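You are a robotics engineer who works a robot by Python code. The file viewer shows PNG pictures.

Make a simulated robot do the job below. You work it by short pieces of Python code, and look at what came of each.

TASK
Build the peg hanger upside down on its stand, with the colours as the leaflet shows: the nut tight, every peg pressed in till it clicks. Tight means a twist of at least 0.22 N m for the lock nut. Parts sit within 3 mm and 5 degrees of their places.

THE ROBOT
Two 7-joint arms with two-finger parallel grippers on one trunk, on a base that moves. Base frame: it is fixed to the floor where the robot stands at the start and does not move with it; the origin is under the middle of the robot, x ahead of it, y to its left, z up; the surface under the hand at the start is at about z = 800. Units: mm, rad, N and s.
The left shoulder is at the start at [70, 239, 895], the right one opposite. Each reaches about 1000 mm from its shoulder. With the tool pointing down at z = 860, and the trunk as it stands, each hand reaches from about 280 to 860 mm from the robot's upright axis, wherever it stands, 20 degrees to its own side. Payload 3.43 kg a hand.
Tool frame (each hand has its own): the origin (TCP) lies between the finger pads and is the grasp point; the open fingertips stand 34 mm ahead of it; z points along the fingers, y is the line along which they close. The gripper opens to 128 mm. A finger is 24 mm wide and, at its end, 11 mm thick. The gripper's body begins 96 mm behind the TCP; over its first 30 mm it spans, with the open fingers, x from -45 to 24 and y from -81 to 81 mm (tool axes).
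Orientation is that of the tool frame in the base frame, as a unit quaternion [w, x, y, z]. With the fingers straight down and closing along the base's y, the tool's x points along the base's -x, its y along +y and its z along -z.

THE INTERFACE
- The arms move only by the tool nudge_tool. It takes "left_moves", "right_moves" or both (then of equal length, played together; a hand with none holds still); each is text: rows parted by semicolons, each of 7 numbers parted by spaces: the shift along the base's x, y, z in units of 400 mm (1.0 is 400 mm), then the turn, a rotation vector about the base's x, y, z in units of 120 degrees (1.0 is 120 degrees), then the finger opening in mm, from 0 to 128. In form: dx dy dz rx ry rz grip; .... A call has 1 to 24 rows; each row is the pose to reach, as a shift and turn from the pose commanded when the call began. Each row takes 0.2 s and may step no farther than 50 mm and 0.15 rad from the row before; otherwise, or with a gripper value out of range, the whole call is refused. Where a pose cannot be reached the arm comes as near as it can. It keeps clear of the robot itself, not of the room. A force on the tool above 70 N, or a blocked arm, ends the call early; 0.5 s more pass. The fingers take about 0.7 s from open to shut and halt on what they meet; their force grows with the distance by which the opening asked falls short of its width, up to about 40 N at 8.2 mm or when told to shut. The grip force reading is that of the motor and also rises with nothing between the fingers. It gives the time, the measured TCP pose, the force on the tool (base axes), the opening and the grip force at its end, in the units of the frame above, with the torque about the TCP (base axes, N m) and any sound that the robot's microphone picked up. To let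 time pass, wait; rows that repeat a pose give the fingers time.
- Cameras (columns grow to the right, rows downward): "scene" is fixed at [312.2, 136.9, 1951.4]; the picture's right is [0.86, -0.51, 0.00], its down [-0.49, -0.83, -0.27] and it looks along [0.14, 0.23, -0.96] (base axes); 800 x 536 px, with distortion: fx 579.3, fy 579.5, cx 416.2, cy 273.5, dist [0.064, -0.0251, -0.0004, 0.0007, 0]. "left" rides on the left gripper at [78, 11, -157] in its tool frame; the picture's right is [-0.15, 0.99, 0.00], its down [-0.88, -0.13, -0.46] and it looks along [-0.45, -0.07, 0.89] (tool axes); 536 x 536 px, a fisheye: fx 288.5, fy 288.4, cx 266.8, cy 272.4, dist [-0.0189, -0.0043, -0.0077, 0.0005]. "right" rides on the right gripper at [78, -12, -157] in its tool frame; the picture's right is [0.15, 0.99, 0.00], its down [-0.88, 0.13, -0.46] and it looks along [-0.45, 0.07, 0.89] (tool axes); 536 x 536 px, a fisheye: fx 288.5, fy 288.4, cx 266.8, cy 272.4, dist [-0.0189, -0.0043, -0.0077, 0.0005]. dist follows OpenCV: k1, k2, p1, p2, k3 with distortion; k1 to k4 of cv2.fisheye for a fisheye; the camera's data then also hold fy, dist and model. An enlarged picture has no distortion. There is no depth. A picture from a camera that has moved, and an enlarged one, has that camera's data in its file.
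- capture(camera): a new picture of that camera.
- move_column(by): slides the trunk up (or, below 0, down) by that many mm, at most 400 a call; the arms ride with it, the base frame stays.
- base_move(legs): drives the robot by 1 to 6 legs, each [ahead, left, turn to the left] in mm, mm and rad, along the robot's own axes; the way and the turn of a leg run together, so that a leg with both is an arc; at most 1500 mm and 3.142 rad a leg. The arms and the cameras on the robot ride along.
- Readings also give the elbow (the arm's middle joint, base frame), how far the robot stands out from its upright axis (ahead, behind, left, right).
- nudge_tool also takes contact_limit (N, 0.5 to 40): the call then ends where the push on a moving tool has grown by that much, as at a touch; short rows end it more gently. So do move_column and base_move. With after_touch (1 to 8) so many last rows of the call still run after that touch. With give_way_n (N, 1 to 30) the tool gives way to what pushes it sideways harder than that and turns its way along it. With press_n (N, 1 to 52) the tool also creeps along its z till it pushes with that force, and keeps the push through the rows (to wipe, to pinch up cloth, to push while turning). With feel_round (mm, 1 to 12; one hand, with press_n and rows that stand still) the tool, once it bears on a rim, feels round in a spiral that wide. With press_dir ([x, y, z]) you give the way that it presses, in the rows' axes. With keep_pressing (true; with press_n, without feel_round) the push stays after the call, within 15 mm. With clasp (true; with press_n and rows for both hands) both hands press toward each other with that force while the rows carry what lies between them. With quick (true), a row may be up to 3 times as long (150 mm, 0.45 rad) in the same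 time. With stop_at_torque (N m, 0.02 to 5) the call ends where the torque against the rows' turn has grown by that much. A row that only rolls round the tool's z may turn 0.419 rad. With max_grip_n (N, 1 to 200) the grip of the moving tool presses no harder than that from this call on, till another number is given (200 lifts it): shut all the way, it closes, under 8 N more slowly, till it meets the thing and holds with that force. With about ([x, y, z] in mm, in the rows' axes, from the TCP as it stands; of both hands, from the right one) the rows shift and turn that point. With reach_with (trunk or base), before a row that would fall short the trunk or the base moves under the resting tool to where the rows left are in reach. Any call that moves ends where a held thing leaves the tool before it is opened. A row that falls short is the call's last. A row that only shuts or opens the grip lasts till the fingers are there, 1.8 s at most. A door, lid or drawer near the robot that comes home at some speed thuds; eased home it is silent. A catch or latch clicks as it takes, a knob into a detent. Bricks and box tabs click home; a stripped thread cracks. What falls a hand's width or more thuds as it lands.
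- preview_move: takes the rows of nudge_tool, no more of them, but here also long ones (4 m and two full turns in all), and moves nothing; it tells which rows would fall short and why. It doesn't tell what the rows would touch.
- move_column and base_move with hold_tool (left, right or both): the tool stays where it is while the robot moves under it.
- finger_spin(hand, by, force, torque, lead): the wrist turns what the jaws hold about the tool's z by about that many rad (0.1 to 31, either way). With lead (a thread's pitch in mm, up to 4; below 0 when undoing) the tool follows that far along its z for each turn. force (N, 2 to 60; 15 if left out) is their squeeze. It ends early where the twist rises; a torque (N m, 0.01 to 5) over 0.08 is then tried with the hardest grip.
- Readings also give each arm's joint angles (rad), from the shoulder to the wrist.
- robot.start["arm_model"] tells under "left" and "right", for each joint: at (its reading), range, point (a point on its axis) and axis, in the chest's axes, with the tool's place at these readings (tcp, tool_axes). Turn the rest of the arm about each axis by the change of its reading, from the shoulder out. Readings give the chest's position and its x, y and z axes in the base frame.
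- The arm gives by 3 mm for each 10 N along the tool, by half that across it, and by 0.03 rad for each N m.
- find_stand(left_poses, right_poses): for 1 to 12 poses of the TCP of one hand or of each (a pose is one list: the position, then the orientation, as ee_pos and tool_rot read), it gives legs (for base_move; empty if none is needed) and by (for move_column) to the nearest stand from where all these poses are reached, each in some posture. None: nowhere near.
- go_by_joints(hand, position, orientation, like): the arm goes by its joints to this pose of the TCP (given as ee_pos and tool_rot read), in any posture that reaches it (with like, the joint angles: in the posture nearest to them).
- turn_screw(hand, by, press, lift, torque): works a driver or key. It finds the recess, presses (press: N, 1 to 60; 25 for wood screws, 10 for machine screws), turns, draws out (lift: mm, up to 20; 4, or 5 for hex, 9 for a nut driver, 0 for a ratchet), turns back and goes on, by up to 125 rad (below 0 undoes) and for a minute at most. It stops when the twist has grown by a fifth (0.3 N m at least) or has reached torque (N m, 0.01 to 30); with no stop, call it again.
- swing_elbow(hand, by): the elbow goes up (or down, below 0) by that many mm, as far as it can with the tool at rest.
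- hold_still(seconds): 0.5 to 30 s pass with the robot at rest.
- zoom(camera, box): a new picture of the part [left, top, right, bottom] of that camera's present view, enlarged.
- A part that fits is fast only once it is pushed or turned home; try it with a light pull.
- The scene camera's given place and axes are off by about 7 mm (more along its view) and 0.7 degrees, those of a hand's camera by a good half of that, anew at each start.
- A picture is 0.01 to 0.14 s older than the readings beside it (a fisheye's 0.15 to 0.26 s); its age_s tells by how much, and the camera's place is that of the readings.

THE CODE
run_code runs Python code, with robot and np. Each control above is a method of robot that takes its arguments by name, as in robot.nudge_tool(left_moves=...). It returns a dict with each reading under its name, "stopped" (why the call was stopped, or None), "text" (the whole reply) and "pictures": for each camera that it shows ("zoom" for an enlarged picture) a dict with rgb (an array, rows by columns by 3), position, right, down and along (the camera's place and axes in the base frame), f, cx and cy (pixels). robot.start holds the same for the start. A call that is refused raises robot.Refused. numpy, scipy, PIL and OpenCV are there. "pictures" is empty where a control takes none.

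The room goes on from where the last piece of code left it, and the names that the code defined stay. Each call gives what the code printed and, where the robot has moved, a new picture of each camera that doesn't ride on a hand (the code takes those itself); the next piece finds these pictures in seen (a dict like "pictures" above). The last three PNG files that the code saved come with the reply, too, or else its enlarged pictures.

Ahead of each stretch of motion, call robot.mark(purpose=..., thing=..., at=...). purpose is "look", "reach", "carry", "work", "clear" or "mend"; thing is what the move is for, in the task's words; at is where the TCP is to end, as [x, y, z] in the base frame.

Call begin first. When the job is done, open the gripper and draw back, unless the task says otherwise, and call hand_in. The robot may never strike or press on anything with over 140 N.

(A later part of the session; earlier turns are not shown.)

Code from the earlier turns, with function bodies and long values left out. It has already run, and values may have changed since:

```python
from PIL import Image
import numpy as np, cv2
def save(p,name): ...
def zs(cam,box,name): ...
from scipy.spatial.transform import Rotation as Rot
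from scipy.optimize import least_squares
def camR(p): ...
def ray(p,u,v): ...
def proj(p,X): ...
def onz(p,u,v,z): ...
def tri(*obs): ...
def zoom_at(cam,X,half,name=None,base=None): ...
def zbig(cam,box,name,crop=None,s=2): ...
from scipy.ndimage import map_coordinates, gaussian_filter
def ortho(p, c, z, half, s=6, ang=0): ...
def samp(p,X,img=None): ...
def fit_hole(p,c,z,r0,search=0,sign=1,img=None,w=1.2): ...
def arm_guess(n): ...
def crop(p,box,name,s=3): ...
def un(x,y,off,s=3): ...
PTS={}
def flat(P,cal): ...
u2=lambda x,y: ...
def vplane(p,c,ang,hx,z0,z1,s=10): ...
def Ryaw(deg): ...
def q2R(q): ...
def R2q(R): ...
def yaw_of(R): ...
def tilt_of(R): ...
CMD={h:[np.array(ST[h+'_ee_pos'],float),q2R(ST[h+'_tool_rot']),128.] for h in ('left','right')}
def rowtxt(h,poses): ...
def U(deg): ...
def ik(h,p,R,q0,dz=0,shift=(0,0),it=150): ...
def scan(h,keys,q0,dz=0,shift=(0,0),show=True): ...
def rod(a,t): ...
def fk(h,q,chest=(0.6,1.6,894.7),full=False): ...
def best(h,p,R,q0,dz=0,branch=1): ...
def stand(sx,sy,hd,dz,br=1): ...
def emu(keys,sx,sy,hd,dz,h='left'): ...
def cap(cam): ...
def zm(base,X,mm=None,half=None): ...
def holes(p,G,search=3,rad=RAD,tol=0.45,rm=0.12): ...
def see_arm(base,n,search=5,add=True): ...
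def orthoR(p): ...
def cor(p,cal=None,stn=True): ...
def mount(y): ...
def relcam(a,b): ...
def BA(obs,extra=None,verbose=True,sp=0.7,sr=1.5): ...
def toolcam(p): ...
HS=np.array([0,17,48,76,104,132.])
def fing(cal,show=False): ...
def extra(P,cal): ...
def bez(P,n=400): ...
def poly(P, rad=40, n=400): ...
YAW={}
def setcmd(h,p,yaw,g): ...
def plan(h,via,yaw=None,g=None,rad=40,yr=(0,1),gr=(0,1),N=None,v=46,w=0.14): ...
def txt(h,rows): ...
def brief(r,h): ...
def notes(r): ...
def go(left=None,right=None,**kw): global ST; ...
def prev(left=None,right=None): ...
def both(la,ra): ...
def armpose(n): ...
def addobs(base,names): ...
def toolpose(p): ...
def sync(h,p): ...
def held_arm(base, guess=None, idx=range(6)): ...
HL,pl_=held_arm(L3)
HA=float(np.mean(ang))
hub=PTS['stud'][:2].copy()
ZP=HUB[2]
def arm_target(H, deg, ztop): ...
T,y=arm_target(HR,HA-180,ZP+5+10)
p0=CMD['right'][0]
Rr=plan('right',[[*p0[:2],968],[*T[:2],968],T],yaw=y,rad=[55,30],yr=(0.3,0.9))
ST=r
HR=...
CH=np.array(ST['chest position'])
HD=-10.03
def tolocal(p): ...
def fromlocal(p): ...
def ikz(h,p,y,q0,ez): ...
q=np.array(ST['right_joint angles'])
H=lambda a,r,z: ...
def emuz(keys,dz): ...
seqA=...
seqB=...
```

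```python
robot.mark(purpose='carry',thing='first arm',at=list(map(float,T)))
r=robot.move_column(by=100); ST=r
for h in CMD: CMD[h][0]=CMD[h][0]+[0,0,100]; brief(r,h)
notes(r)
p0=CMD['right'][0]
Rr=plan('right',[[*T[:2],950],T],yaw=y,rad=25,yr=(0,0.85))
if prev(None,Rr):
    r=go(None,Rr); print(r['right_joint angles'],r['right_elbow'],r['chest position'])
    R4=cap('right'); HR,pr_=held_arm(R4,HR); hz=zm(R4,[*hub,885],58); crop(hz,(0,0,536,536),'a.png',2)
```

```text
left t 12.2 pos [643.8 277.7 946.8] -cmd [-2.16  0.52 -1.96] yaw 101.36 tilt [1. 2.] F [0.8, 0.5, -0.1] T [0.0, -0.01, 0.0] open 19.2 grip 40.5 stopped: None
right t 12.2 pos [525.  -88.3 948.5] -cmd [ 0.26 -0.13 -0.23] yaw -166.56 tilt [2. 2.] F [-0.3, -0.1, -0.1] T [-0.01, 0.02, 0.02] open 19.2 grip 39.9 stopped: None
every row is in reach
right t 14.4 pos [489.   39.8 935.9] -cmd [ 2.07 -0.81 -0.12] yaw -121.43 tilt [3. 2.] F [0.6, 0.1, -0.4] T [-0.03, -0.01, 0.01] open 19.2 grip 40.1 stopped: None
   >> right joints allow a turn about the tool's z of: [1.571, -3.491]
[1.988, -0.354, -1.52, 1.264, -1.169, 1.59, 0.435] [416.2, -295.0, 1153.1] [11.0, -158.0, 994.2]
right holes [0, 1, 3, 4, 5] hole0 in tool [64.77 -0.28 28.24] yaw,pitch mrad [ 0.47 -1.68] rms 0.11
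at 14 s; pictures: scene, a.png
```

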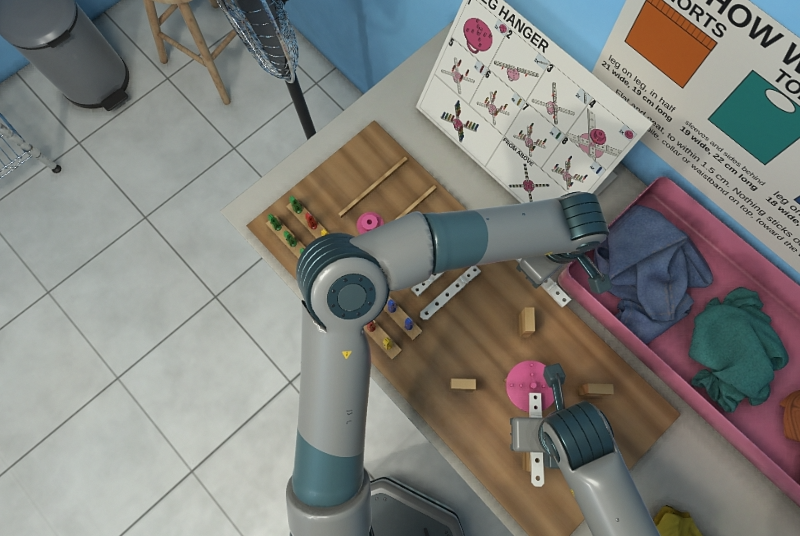

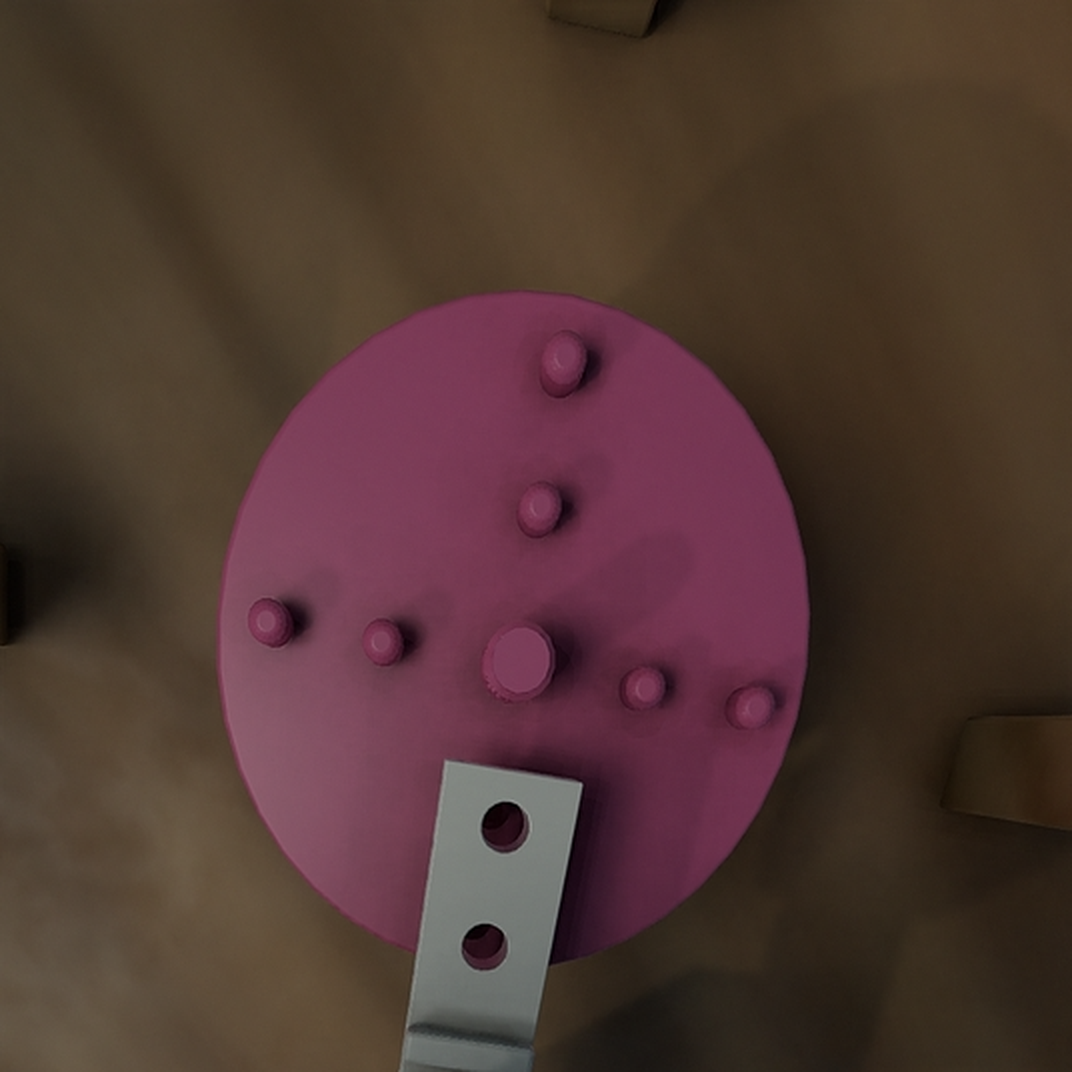

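```python
hz=zm(R4,[*hub,885],44)
def pin_tiles(p,c,a,zp,zs,name,s=24):
    t=toolcam(p); tiles=[]
    L=[(c+rr*U(a+k*90),zp) for k in (0,1,3) for rr in (20,37)]+[(c,zs)]
    for X,z in L:
        im=ortho(t,X,z,5.5,s).astype(float).mean(2); im=(im-np.percentile(im,2))/(np.percentile(im,99.5)-np.percentile(im,2)); im=np.dstack([np.clip(im*255,0,255).astype(np.uint8)]*3).copy()
        m=im.shape[0]//2
        for rr in ((1.8,3) if z==zp else (4.2,5)):
            for th in range(0,360,30): cv2.circle(im,(int(round(m+rr*s*np.cos(np.radians(th)))),int(round(m+rr*s*np.sin(np.radians(th))))),1,(255,255,0),-1)
        tiles.append(im)
    tiles.append(tiles[0]*0); Image.fromarray(np.vstack([np.hstack(tiles[:4]),np.hstack(tiles[4:])])).save(name)
t=toolcam(hz); g=gaussian_filter(hz['rgb'].astype(float).mean(2),0.6)
P,R=toolpose(R4); st=R.inv().apply(PTS['stud']-P); print(st)
Y,rr,rms=fit_hole(t,st,st[2],4.1,search=3,sign=-1,img=g,w=0.5); print('stud',Y,rr,rms)
def pinkness(p): 
    f=p['rgb'].astype(float); return gaussian_filter((f[...,0]+f[...,2]-2*f[...,1])/(f.sum(2)+20)*100,0.7)
pin_tiles(hz,Y[:2],0,st[2]+13.2,st[2],'a.png')
```

```text
[85.83 -2.42 29.07]
stud [86.   -1.81 29.07] 3.883740119055774 0.029846480808414563
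at 14 s; pictures: a.png
```

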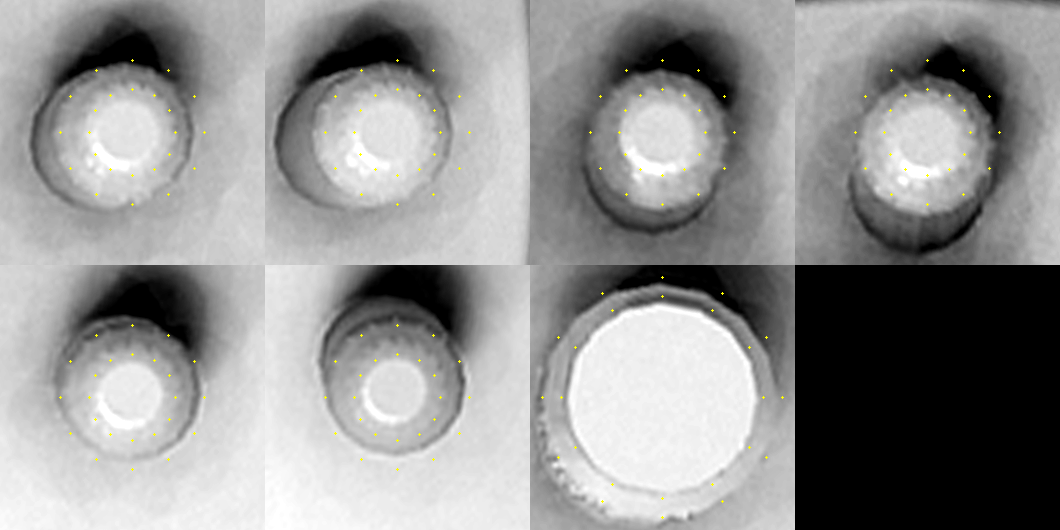

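```python
def descend(h,dtool,dyaw,depths,g=None):
    p0,R0_,g0=CMD[h]; y=YAW[h]+dyaw; d=Ryaw(YAW[h]).apply([dtool[0],dtool[1],0])
    return [(p0+d-[0,0,k],y,g0 if g is None else g) for k in depths]
rows=descend('right',[85.9-20-HR[0][0],-1.75-HR[0][1]],0,[1,2.5,5,8,11,13,14])
robot.mark(purpose='carry',thing='first arm',at=list(map(float,rows[-1][0])))
r=go(None,rows,contact_limit=10)
R5=cap('right'); HR2,pr_=held_arm(R5,HR); hz=zm(R5,[*hub,885],58); crop(hz,(0,0,536,536),'a.png',2)
Y,rr,rms=fit_hole(toolcam(hz),[85,0],29.07-13,3.9,search=3,sign=-1,w=0.5); print('stud',Y,rr,rms)
```

```text
right t 16.2 pos [486.6  39.9 923.3] -cmd [ 0.34 -2.44  1.28] yaw -121.43 tilt [3. 2.] F [0.0, -0.3, -0.3] T [-0.02, -0.02, 0.0] open 19.2 grip 40.4 stopped: None
   >> right joints allow a turn about the tool's z of: [1.571, -3.491]
right holes [0, 1, 3, 4, 5] hole0 in tool [64.81 -0.26 28.14] yaw,pitch mrad [ 0.72 -1.29] rms 0.09
stud [85.26 -0.4  16.07] 3.9418996834310724 0.09039585354075796
at 16 s; pictures: scene, a.png
```

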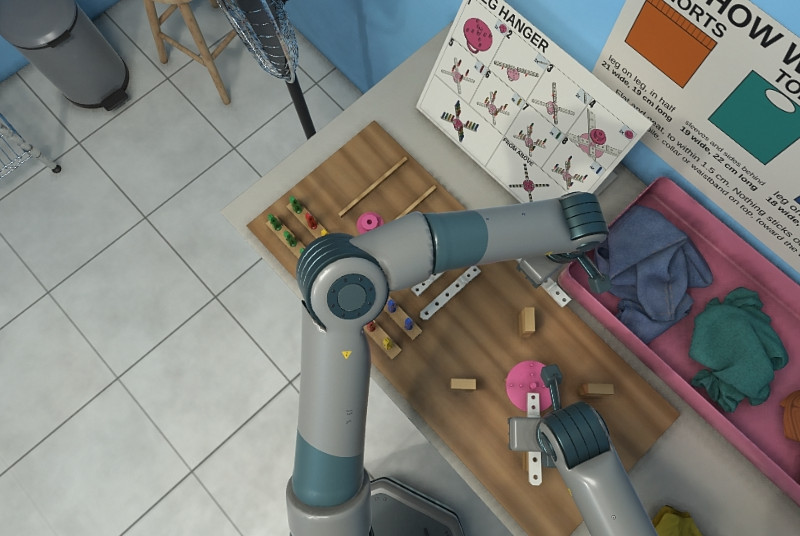

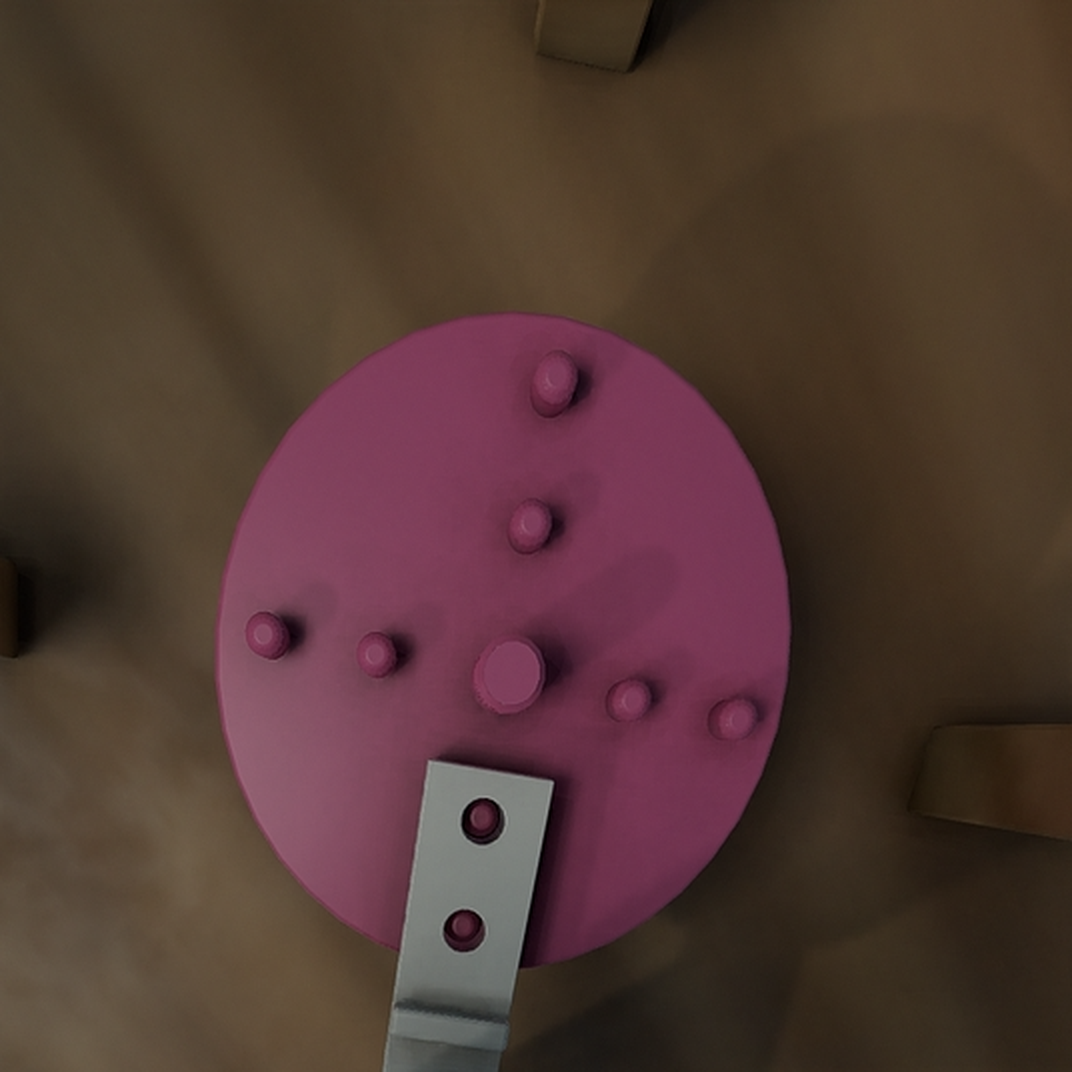

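```python
rows=descend('right',[0,0],0,[1,2,3,4])
r=go(None,rows,contact_limit=4)
R5=cap('right'); HR2,pr_=held_arm(R5,HR); print(toolpose(R5)[0])
```

```text
right t 17.5 pos [485.4  40.7 921.1] -cmd [0. 0. 0.] yaw -121.43 tilt [1. 3.] F [1.3, 0.0, -0.4] T [-0.03, -0.07, -0.02] open 19.2 grip 40.4 stopped: stopped in row 4 (right hand): the force on the tool changed by as much as was asked; the commanded pose now lies on the row's line, as far along as the tool got
   >> right joints allow a turn about the tool's z of: [1.571, -3.491]
   >> stopped in row 4 (right hand): the force on the tool changed by as much as was asked; the commanded pose now lies on the row's line, as far along as the tool got
right holes [0, 1, 2, 3, 4, 5] hole0 in tool [64.78 -0.25 28.55] yaw,pitch mrad [ 0.74 -4.38] rms 0.37
[487.35  39.51 921.96]
at 18 s; pictures: scene, 135_zoom.png
```

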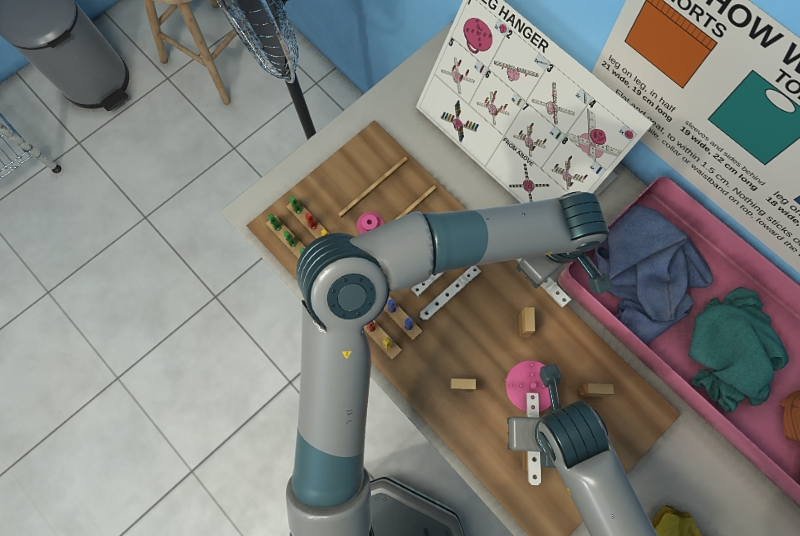

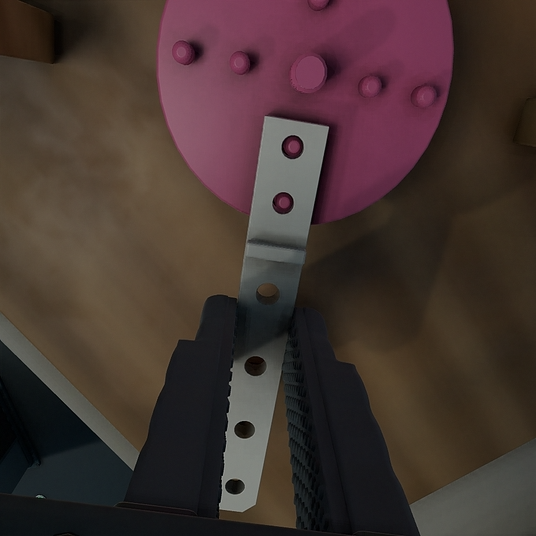

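```python
ZD=883.2   # top of the hub's disc
L4=cap('left'); HL,_=held_arm(L4,HL); sync('left',L4)
TL,yl=arm_target(HL,HA,ZP+5+10); print(TL,yl,CMD['left'][0])
pr=CMD['right'][0].copy(); yr_=YAW['right']
Rr=[(pr,yr_,36)]
CMD['right'][2]=36
Rr+=plan('right',[pr+[0,0,70],[420,-270,1020]],yaw=-10,rad=50,yr=(0.15,1))
pl=CMD['left'][0].copy()
Lm=plan('left',[[*TL[:2],pl[2]+3],TL],yaw=yl,rad=25,yr=(0,0.85))
Lr=[(pl,YAW['left'],0)]*(len(Rr)-len(Lm))+Lm; print(len(Lr),len(Lm))
if prev(Lr,Rr):
    robot.mark(purpose='clear',thing='first arm',at=[420,-270,1020])
    k=len(Rr)-len(Lm)
    robot.mark(purpose='carry',thing='second arm',at=list(map(float,TL)))
    r=go(Lr,Rr)
    L5=cap('left'); HL,pl_=held_arm(L5,HL); hz=zm(L5,[*hub,885],48); crop(hz,(0,0,536,536),'a.png',2)
    P,R=toolpose(L5); st=R.inv().apply(PTS['stud']-P); print(st)
    Y,rr,rms=fit_hole(toolcam(hz),st,st[2],3.9,search=3,sign=-1,w=0.5); print('stud',Y,rr,rms)
    pin_tiles(hz,Y[:2],0,st[2]+13.2,st[2],'b.png')
```

```text
left holes [0, 1, 2, 4] hole0 in tool [64.16  0.03 27.88] yaw,pitch mrad [ 1.42 -2.92] rms 0.17
[575.02 184.89 935.96] 58.586120781968546 [644.22 278.36 949.37]
18 8
every row is in reach
left t 21.9 pos [573.8 185.1 936.2] -cmd [-1.22  0.21  0.24] yaw 58.57 tilt [-1.  2.] F [-0.1, -0.2, 0.2] T [-0.04, 0.0, -0.01] open 19.2 grip 40.5 stopped: None
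right t 21.9 pos [ 421.1 -269.1 1021.6] -cmd [1.1 0.9 1.6] yaw -10.21 tilt [-6.  1.] F [-0.3, -0.6, 0.0] T [0.01, -0.04, 0.01] open 36.1 grip 0.1 stopped: None
   >> left joints allow a turn about the tool's z of: [1.571, -4.712]
   >> right joints allow a turn about the tool's z of: [5.411, -1.571]
left holes [0, 1, 2, 4] hole0 in tool [64.22  0.03 27.52] yaw,pitch mrad [ 1.7  -0.32] rms 0.28
[85.23 -2.1  28.04]
stud [83.39  0.19 28.04] 3.911405897975518 0.08894910664840947
at 22 s; pictures: scene, a.png, b.png
```

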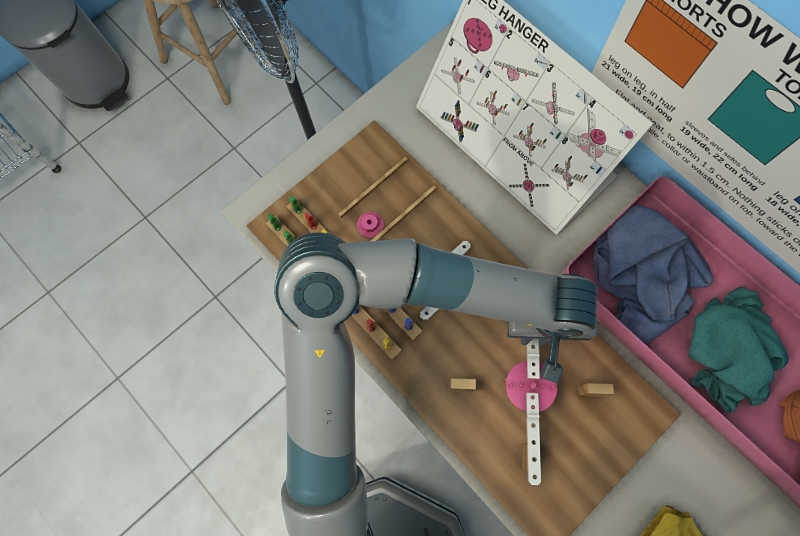

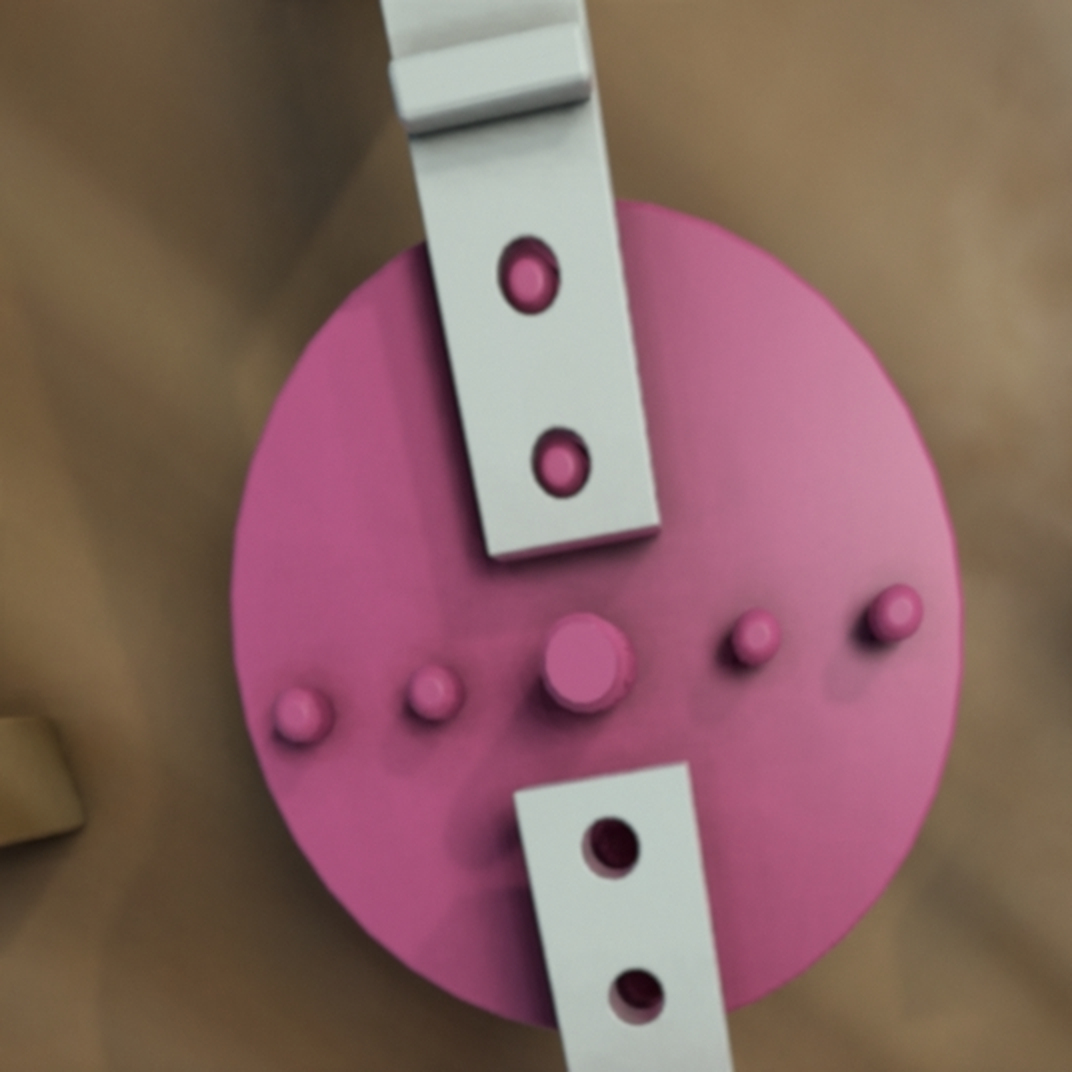

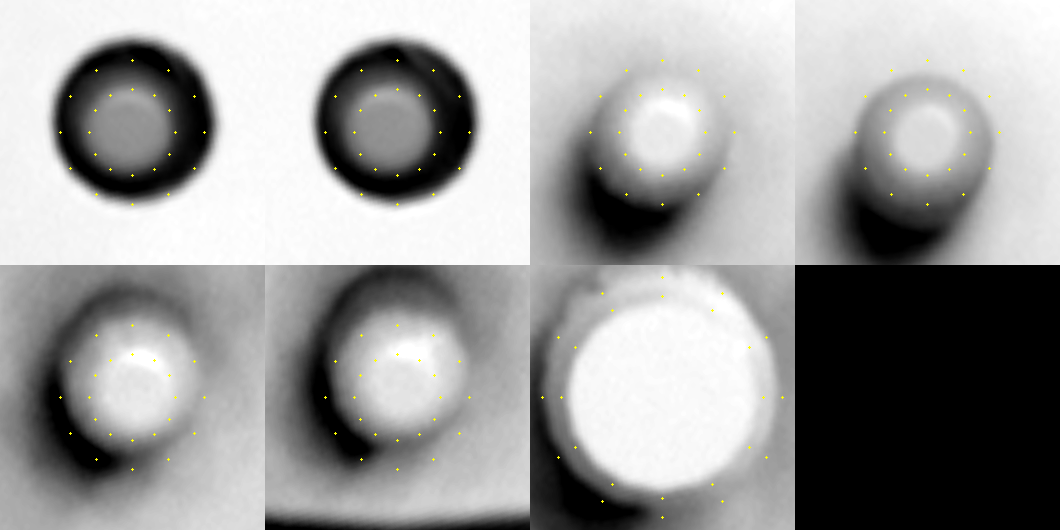

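```python
rows=descend('left',[-0.7,0.12],0,[2,6,10,13,14.5,16,17.5,19])
robot.mark(purpose='carry',thing='second arm',at=list(map(float,rows[-3][0])))
r=go(rows,None,contact_limit=4)
L6=cap('left'); H2,pl_=held_arm(L6,HL); print(toolpose(L6)[0]); save(pl_,'a.png')
```

```text
left t 24.1 pos [575.5 184.9 921.1] -cmd [0. 0. 0.] yaw 58.57 tilt [0. 0.] F [-0.2, -0.8, 0.8] T [-0.01, -0.02, 0.02] open 19.2 grip 40.3 stopped: stopped in row 8 (left hand): the force on the tool changed by as much as was asked; the commanded pose now lies on the row's line, as far along as the tool got
   >> left joints allow a turn about the tool's z of: [1.571, -4.712]
   >> stopped in row 8 (left hand): the force on the tool changed by as much as was asked; the commanded pose now lies on the row's line, as far along as the tool got
left holes [0, 1, 2, 3, 4] hole0 in tool [64.28  0.09 27.33] yaw,pitch mrad [ 2.58 -0.44] rms 0.47
[575.79 187.74 921.46]
at 24 s; pictures: scene, a.png
```

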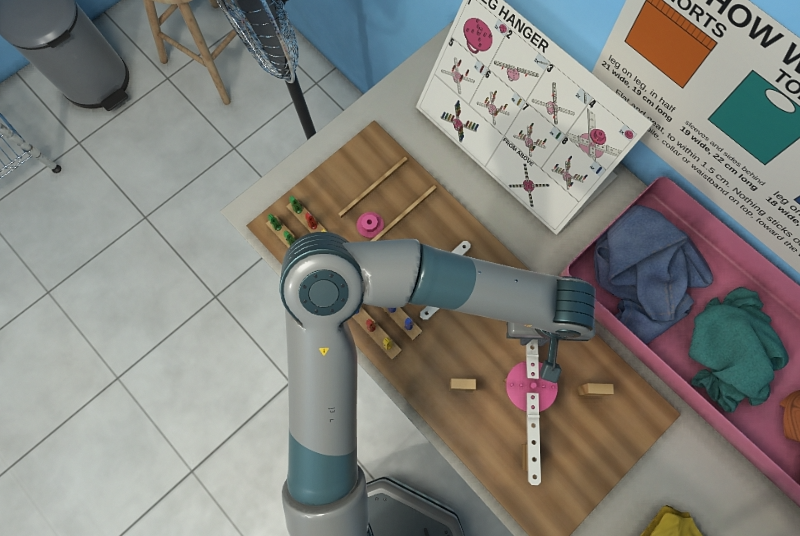

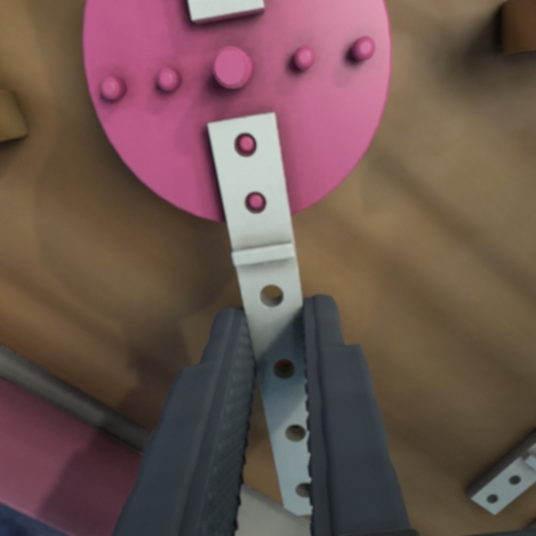

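```python
setcmd('left',[575.2,185.0,920.8],58.55,0)
def release(h,g):
    p=CMD[h][0].copy(); row=[(p,YAW[h],g)]; CMD[h][2]=g; return row
g2,y2=armpose('A2'); y2%=360; print(g2,y2)
p=CMD['left'][0].copy()
rows=release('left',38)
rows+=plan('left',[p+[0,0,45],[*g2[:2],p[2]+45],g2+[0,0,27]],yaw=y2,rad=[30,70],yr=(0.1,0.8),w=0.147)
print(len(rows))
if len(rows)<=24 and prev(rows):
    robot.mark(purpose='reach',thing='third arm',at=list(map(float,rows[-1][0])))
    last=rows[-1]
    if len(rows)<24: r=go(rows+[(*last[:2],0)])
    else: r=go(rows); r=go([(*last[:2],0)])
    L7=cap('left'); HL,pl_=held_arm(L7); save(pl_,'a.png')
```

```text
[507.05 348.35 822.23] 192.76547502659068
21
every row is in reach
left t 29.4 pos [508.1 348.4 848.5] -cmd [ 1.05  0.05 -0.73] yaw -167.48 tilt [-2.  4.] F [-0.6, 0.6, 0.6] T [0.0, -0.04, 0.01] open 19.1 grip 39.4 stopped: None
   >> left joints allow a turn about the tool's z of: [3.665, -2.967]
left holes [2, 3, 4] hole0 in tool [64.45 -0.16 27.5 ] yaw,pitch mrad [-1.47  0.96] rms 0.11
at 29 s; pictures: scene, a.png
```

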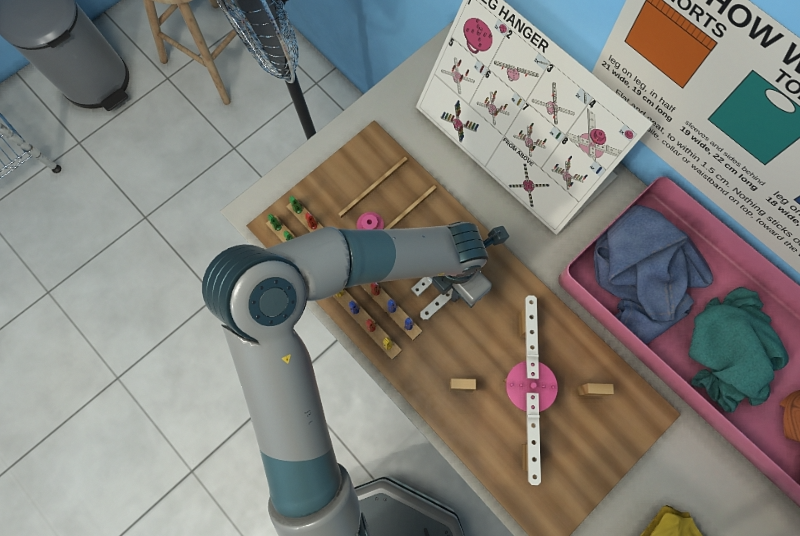

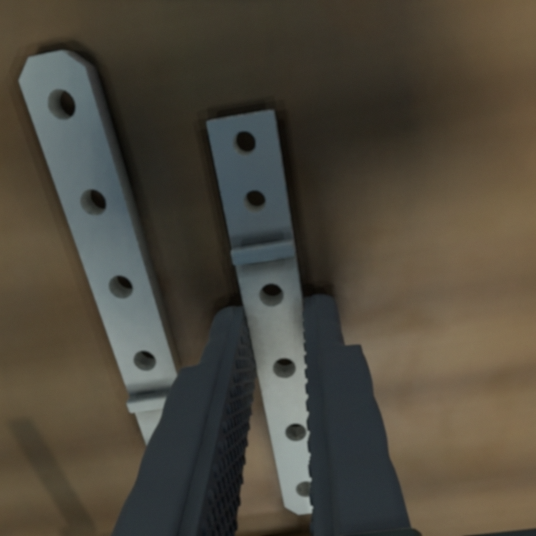

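```python
def hover_arm(deg,name):
    global HL,Y,hz
    TL,yl=arm_target(HL,deg,ZD+10+14); yl+=360*round((YAW['left']-yl)/360)
    p=CMD['left'][0].copy()
    rows=plan('left',[[*p[:2],955],[*TL[:2],955],TL],yaw=yl,rad=[55,40],yr=(0.2,0.85))
    if not prev(rows): return
    robot.mark(purpose='carry',thing=name,at=list(map(float,TL)))
    r=go(rows)
    B=cap('left'); HL,_=held_arm(B,HL); hz=zm(B,[*hub,885],48); crop(hz,(0,0,536,536),'a.png',2)
    zs=TL[2]-905.8
    Y,rr,rms=fit_hole(toolcam(hz),[HL[0][0]+20,0],zs,3.9,search=4,sign=-1,w=0.5); print('stud',Y,rr,rms)
    pin_tiles(hz,Y[:2],0,zs+13.2,zs,'b.png')
hover_arm(HA+90,'third arm')
```

```text
every row is in reach
left t 31.9 pos [459.9 156.2 935. ] -cmd [ 0.85 -0.97  0.3 ] yaw 148.20 tilt [1. 4.] F [0.4, 0.0, 0.4] T [0.01, -0.04, 0.01] open 19.0 grip 40.2 stopped: None
   >> left joints allow a turn about the tool's z of: [3.491, -2.967]
left holes [1, 2, 3, 4] hole0 in tool [64.57 -0.24 27.44] yaw,pitch mrad [-1.63  0.61] rms 0.22
stud [83.96 -1.49 28.9 ] 4.302284021229359 0.13498704154280577
at 32 s; pictures: scene, a.png, b.png
```

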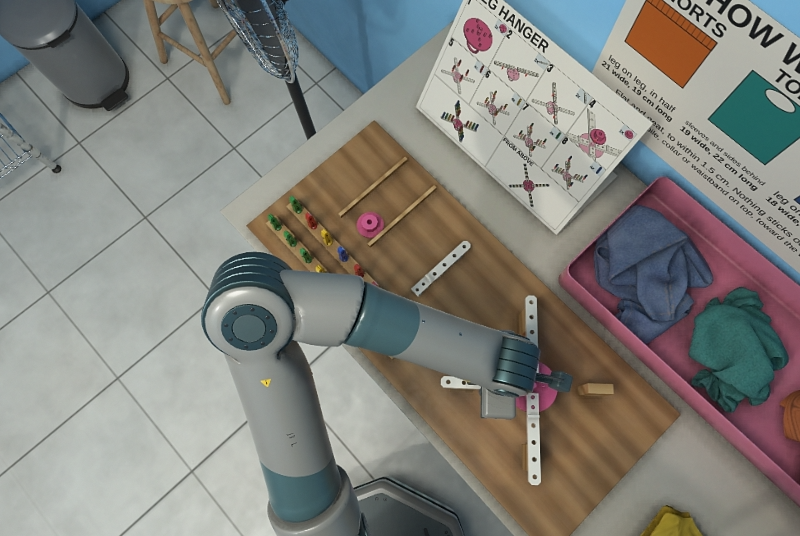

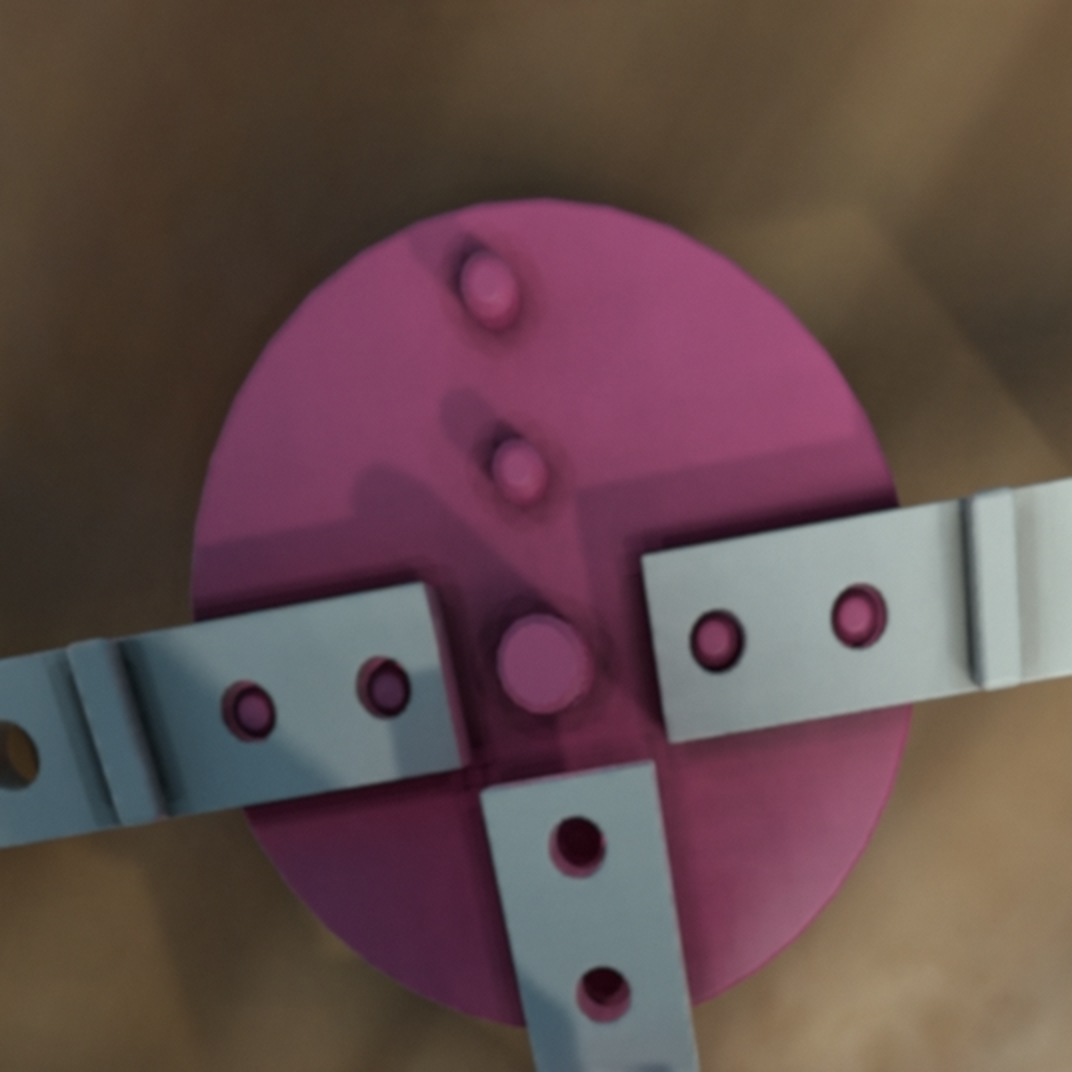

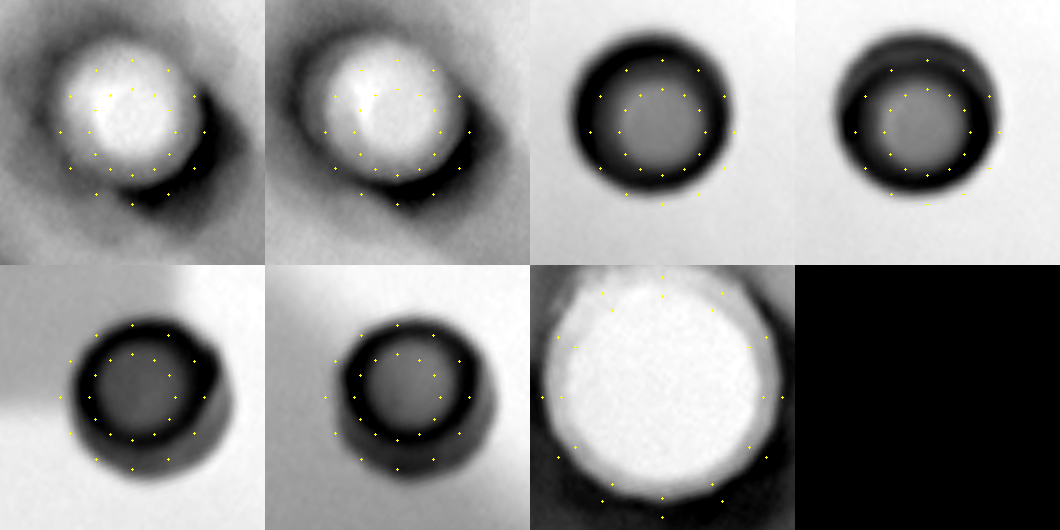

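```python
rows=descend('left',[-0.49,-1.69],-0.63,[1.5,4,8,11,13,14.5,16,17.5])
robot.mark(purpose='carry',thing='third arm',at=list(map(float,rows[-3][0])))
r=go(rows,None,contact_limit=4)
L6=cap('left'); H2,pl_=held_arm(L6,HL); print(toolpose(L6)[0],yaw_of(toolpose(L6)[1])); save(pl_,'a.png')
```

```text
left t 33.4 pos [459.6 157.2 928.3] -cmd [0. 0. 0.] yaw 147.73 tilt [2. 6.] F [0.2, -0.6, -0.7] T [-0.01, 0.0, -0.03] open 19.0 grip 39.6 stopped: stopped in row 5 (left hand): the force on the tool changed by as much as was asked; the commanded pose now lies on the row's line, as far along as the tool got
   >> left joints allow a turn about the tool's z of: [3.491, -2.967]
   >> stopped in row 5 (left hand): the force on the tool changed by as much as was asked; the commanded pose now lies on the row's line, as far along as the tool got
left holes [0, 1, 2, 3, 4] hole0 in tool [64.72 -0.15 26.72] yaw,pitch mrad [-0.91  5.08] rms 0.31
[458.1  157.13 928.46] 147.71829888095576
at 33 s; pictures: scene, a.png
```

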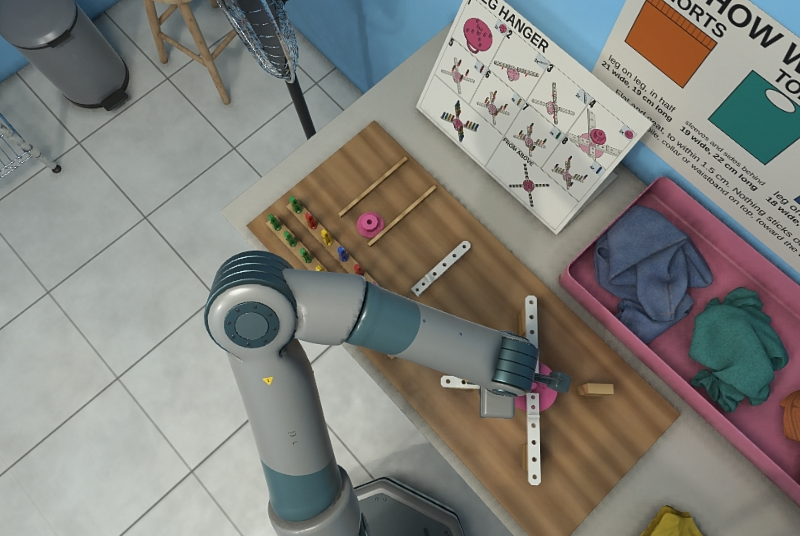

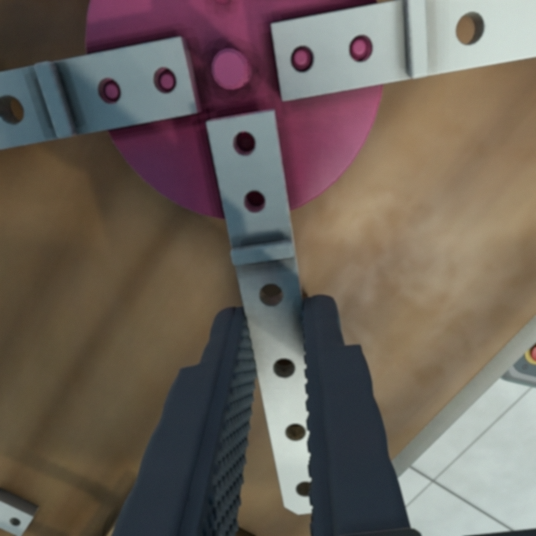

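```python
hz=zm(L6,[*hub,885],44); crop(hz,(0,0,536,536),'a.png',2)
zs=928.3-905.8
pin_tiles(hz,np.array([84.7,0]),0,zs+13.2,zs,'b.png')
t=toolcam(hz); im=ortho(t,[58,0],37,(22,10),24).astype(float); Image.fromarray(np.clip(im*3,0,255).astype(np.uint8)).save('c.png')
```

```text
at 33 s; pictures: a.png, b.png, c.png
```

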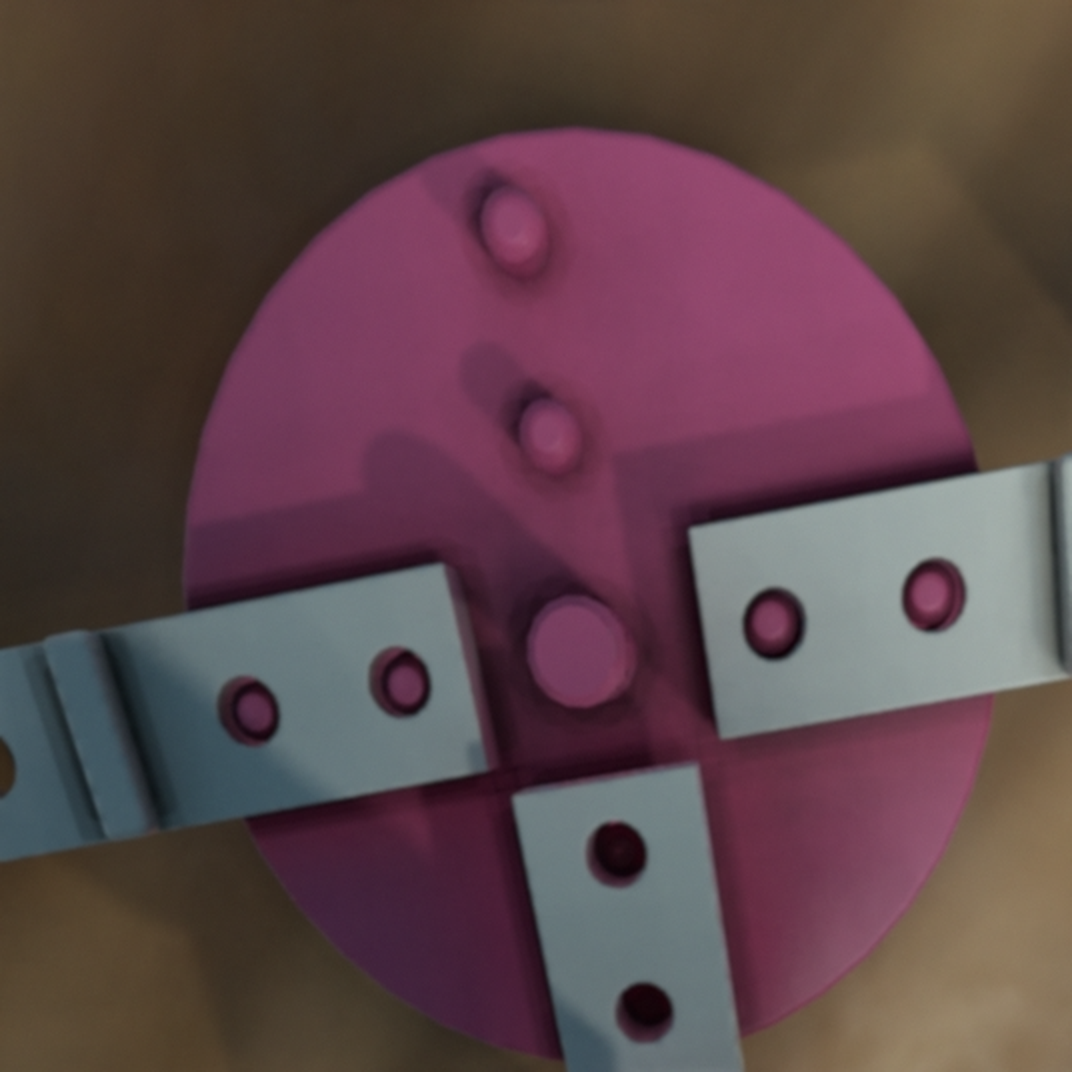

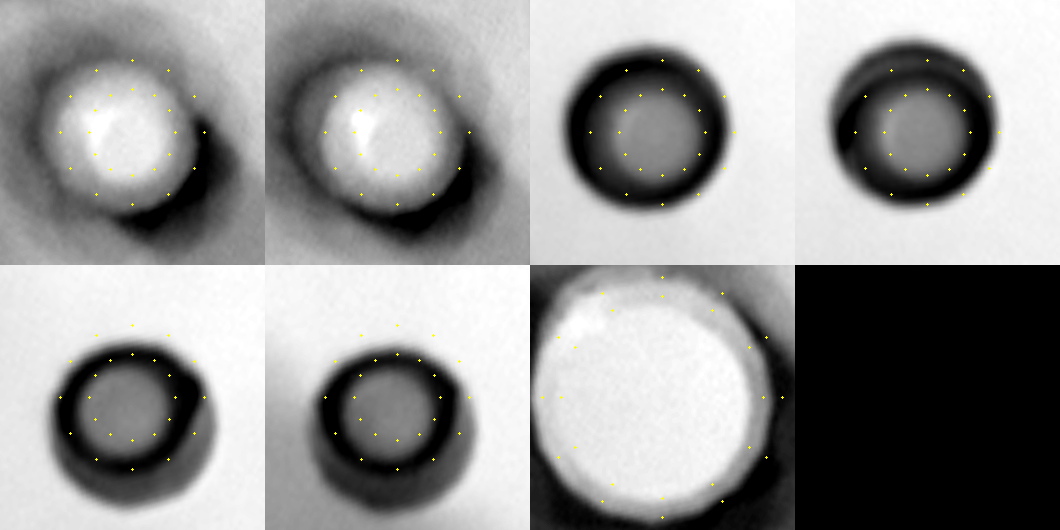

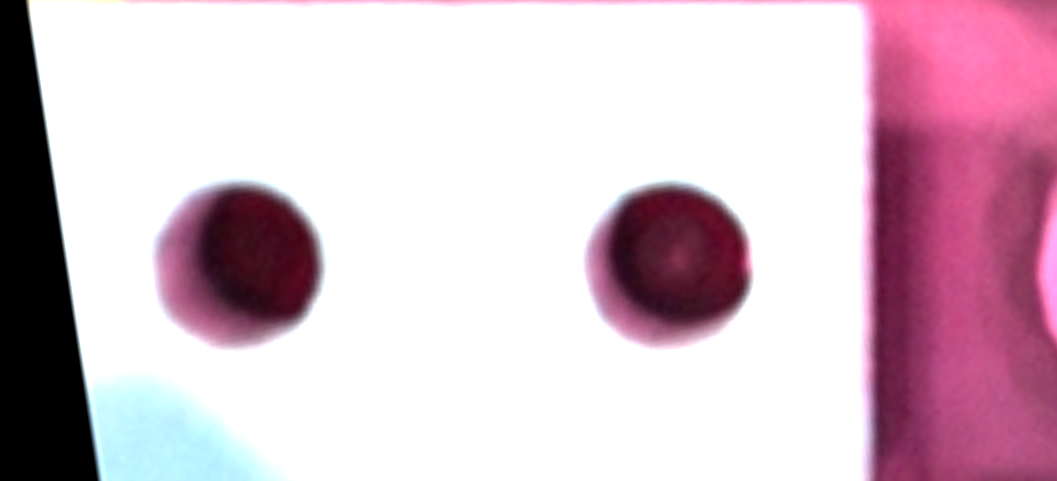

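```python
rows=descend('left',[-0.3,-0.1],0,[1,3,5,7,8.5,10])
r=go(rows,None,contact_limit=7)
L6=cap('left'); H2,pl_=held_arm(L6,HL); print(toolpose(L6)[0],yaw_of(toolpose(L6)[1])); save(pl_,'a.png')
```

```text
left t 34.9 pos [459.8 158.2 921.1] -cmd [0.4  0.76 2.8 ] yaw 147.73 tilt [4. 5.] F [0.8, -1.2, 4.5] T [0.03, -0.01, 0.01] open 19.0 grip 40.5 stopped: None
   >> left joints allow a turn about the tool's z of: [3.491, -2.967]
left holes [0, 1, 2, 3, 4] hole0 in tool [64.65 -0.16 27.09] yaw,pitch mrad [-0.79  2.73] rms 0.3
[458.47 159.52 919.98] 147.71281090920675
at 35 s; pictures: scene, a.png
```

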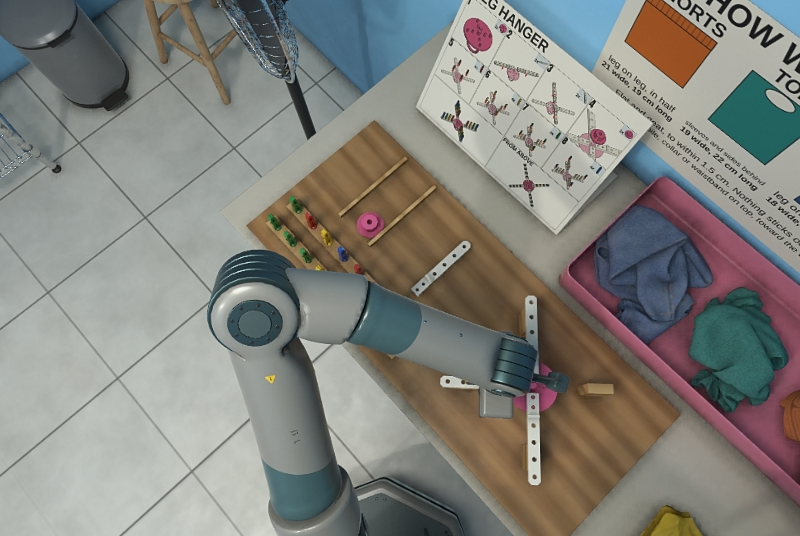

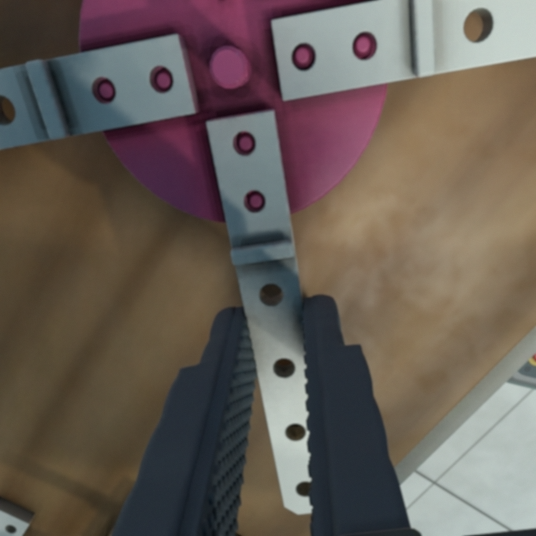

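```python
setcmd('left',[459.3,158.4,919.0],147.72,0)
CMD['left'][1]=Rot.from_rotvec([0.002,0.003,0])*Ryaw(147.72)
g1,y1=armpose('A1'); print(g1,y1)
p=CMD['left'][0].copy()
rows=release('left',38)
rows+=plan('left',[p+[0,0,45],[*g1[:2],p[2]+45],g1+[0,0,27]],yaw=y1,rad=[30,70],yr=(0.1,0.82),w=0.147)
rows.append((*rows[-1][:2],0)); print(len(rows))
if len(rows)<=24 and prev(rows):
    robot.mark(purpose='reach',thing='fourth arm',at=list(map(float,rows[-1][0])))
    r=go(rows)
    L7=cap('left'); HL,pl_=held_arm(L7); save(pl_,'a.png')
    S=cap('scene'); ps=zm(S,[*hub,893],half=110); save(ps,'b.png')
    for k in range(3):
        G={i:np.r_[hub+U(HA+90*k)*(20+HS[i]),ZD+10] for i in range(6)}
        o=holes(ps,G,search=4); 
        if len(o)>2:
            ii=list(o); Q=np.array([o[i][0][:2] for i in ii]); A=np.c_[np.ones(len(ii)),20+HS[ii]]; c=np.linalg.lstsq(A,Q,rcond=None)[0]
            print(k,ii,'centre',c[0],'dir',np.degrees(np.arctan2(c[1,1],c[1,0]))%360-90*k,'scale',np.linalg.norm(c[1]))
```

```text
[510.39 399.42 822.23] 13.655896630795525
22
every row is in reach
left t 40.3 pos [511.7 400.1 849.1] -cmd [ 1.31  0.68 -0.13] yaw 13.67 tilt [0. 0.] F [-0.1, 0.1, -0.1] T [-0.02, 0.0, 0.0] open 19.4 grip 40.3 stopped: None
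   >> left joints allow a turn about the tool's z of: [0.349, -6.283]
left holes [0, 1, 2, 3, 4] hole0 in tool [65.21 -0.11 27.17] yaw,pitch mrad [-0.77 -0.38] rms 0.16
0 [0, 1, 2, 3, 4, 5] centre [532.03 112.97] dir 58.45493666238857 scale 1.0018001036177109
1 [0, 1, 2, 3, 4, 5] centre [531.18 113.41] dir 57.81796994811444 scale 1.0007754627751186
2 [0, 1, 2, 3, 4, 5] centre [530.89 112.85] dir 58.15945548971911 scale 1.0005794011025884
at 40 s; pictures: scene, a.png, b.png
```

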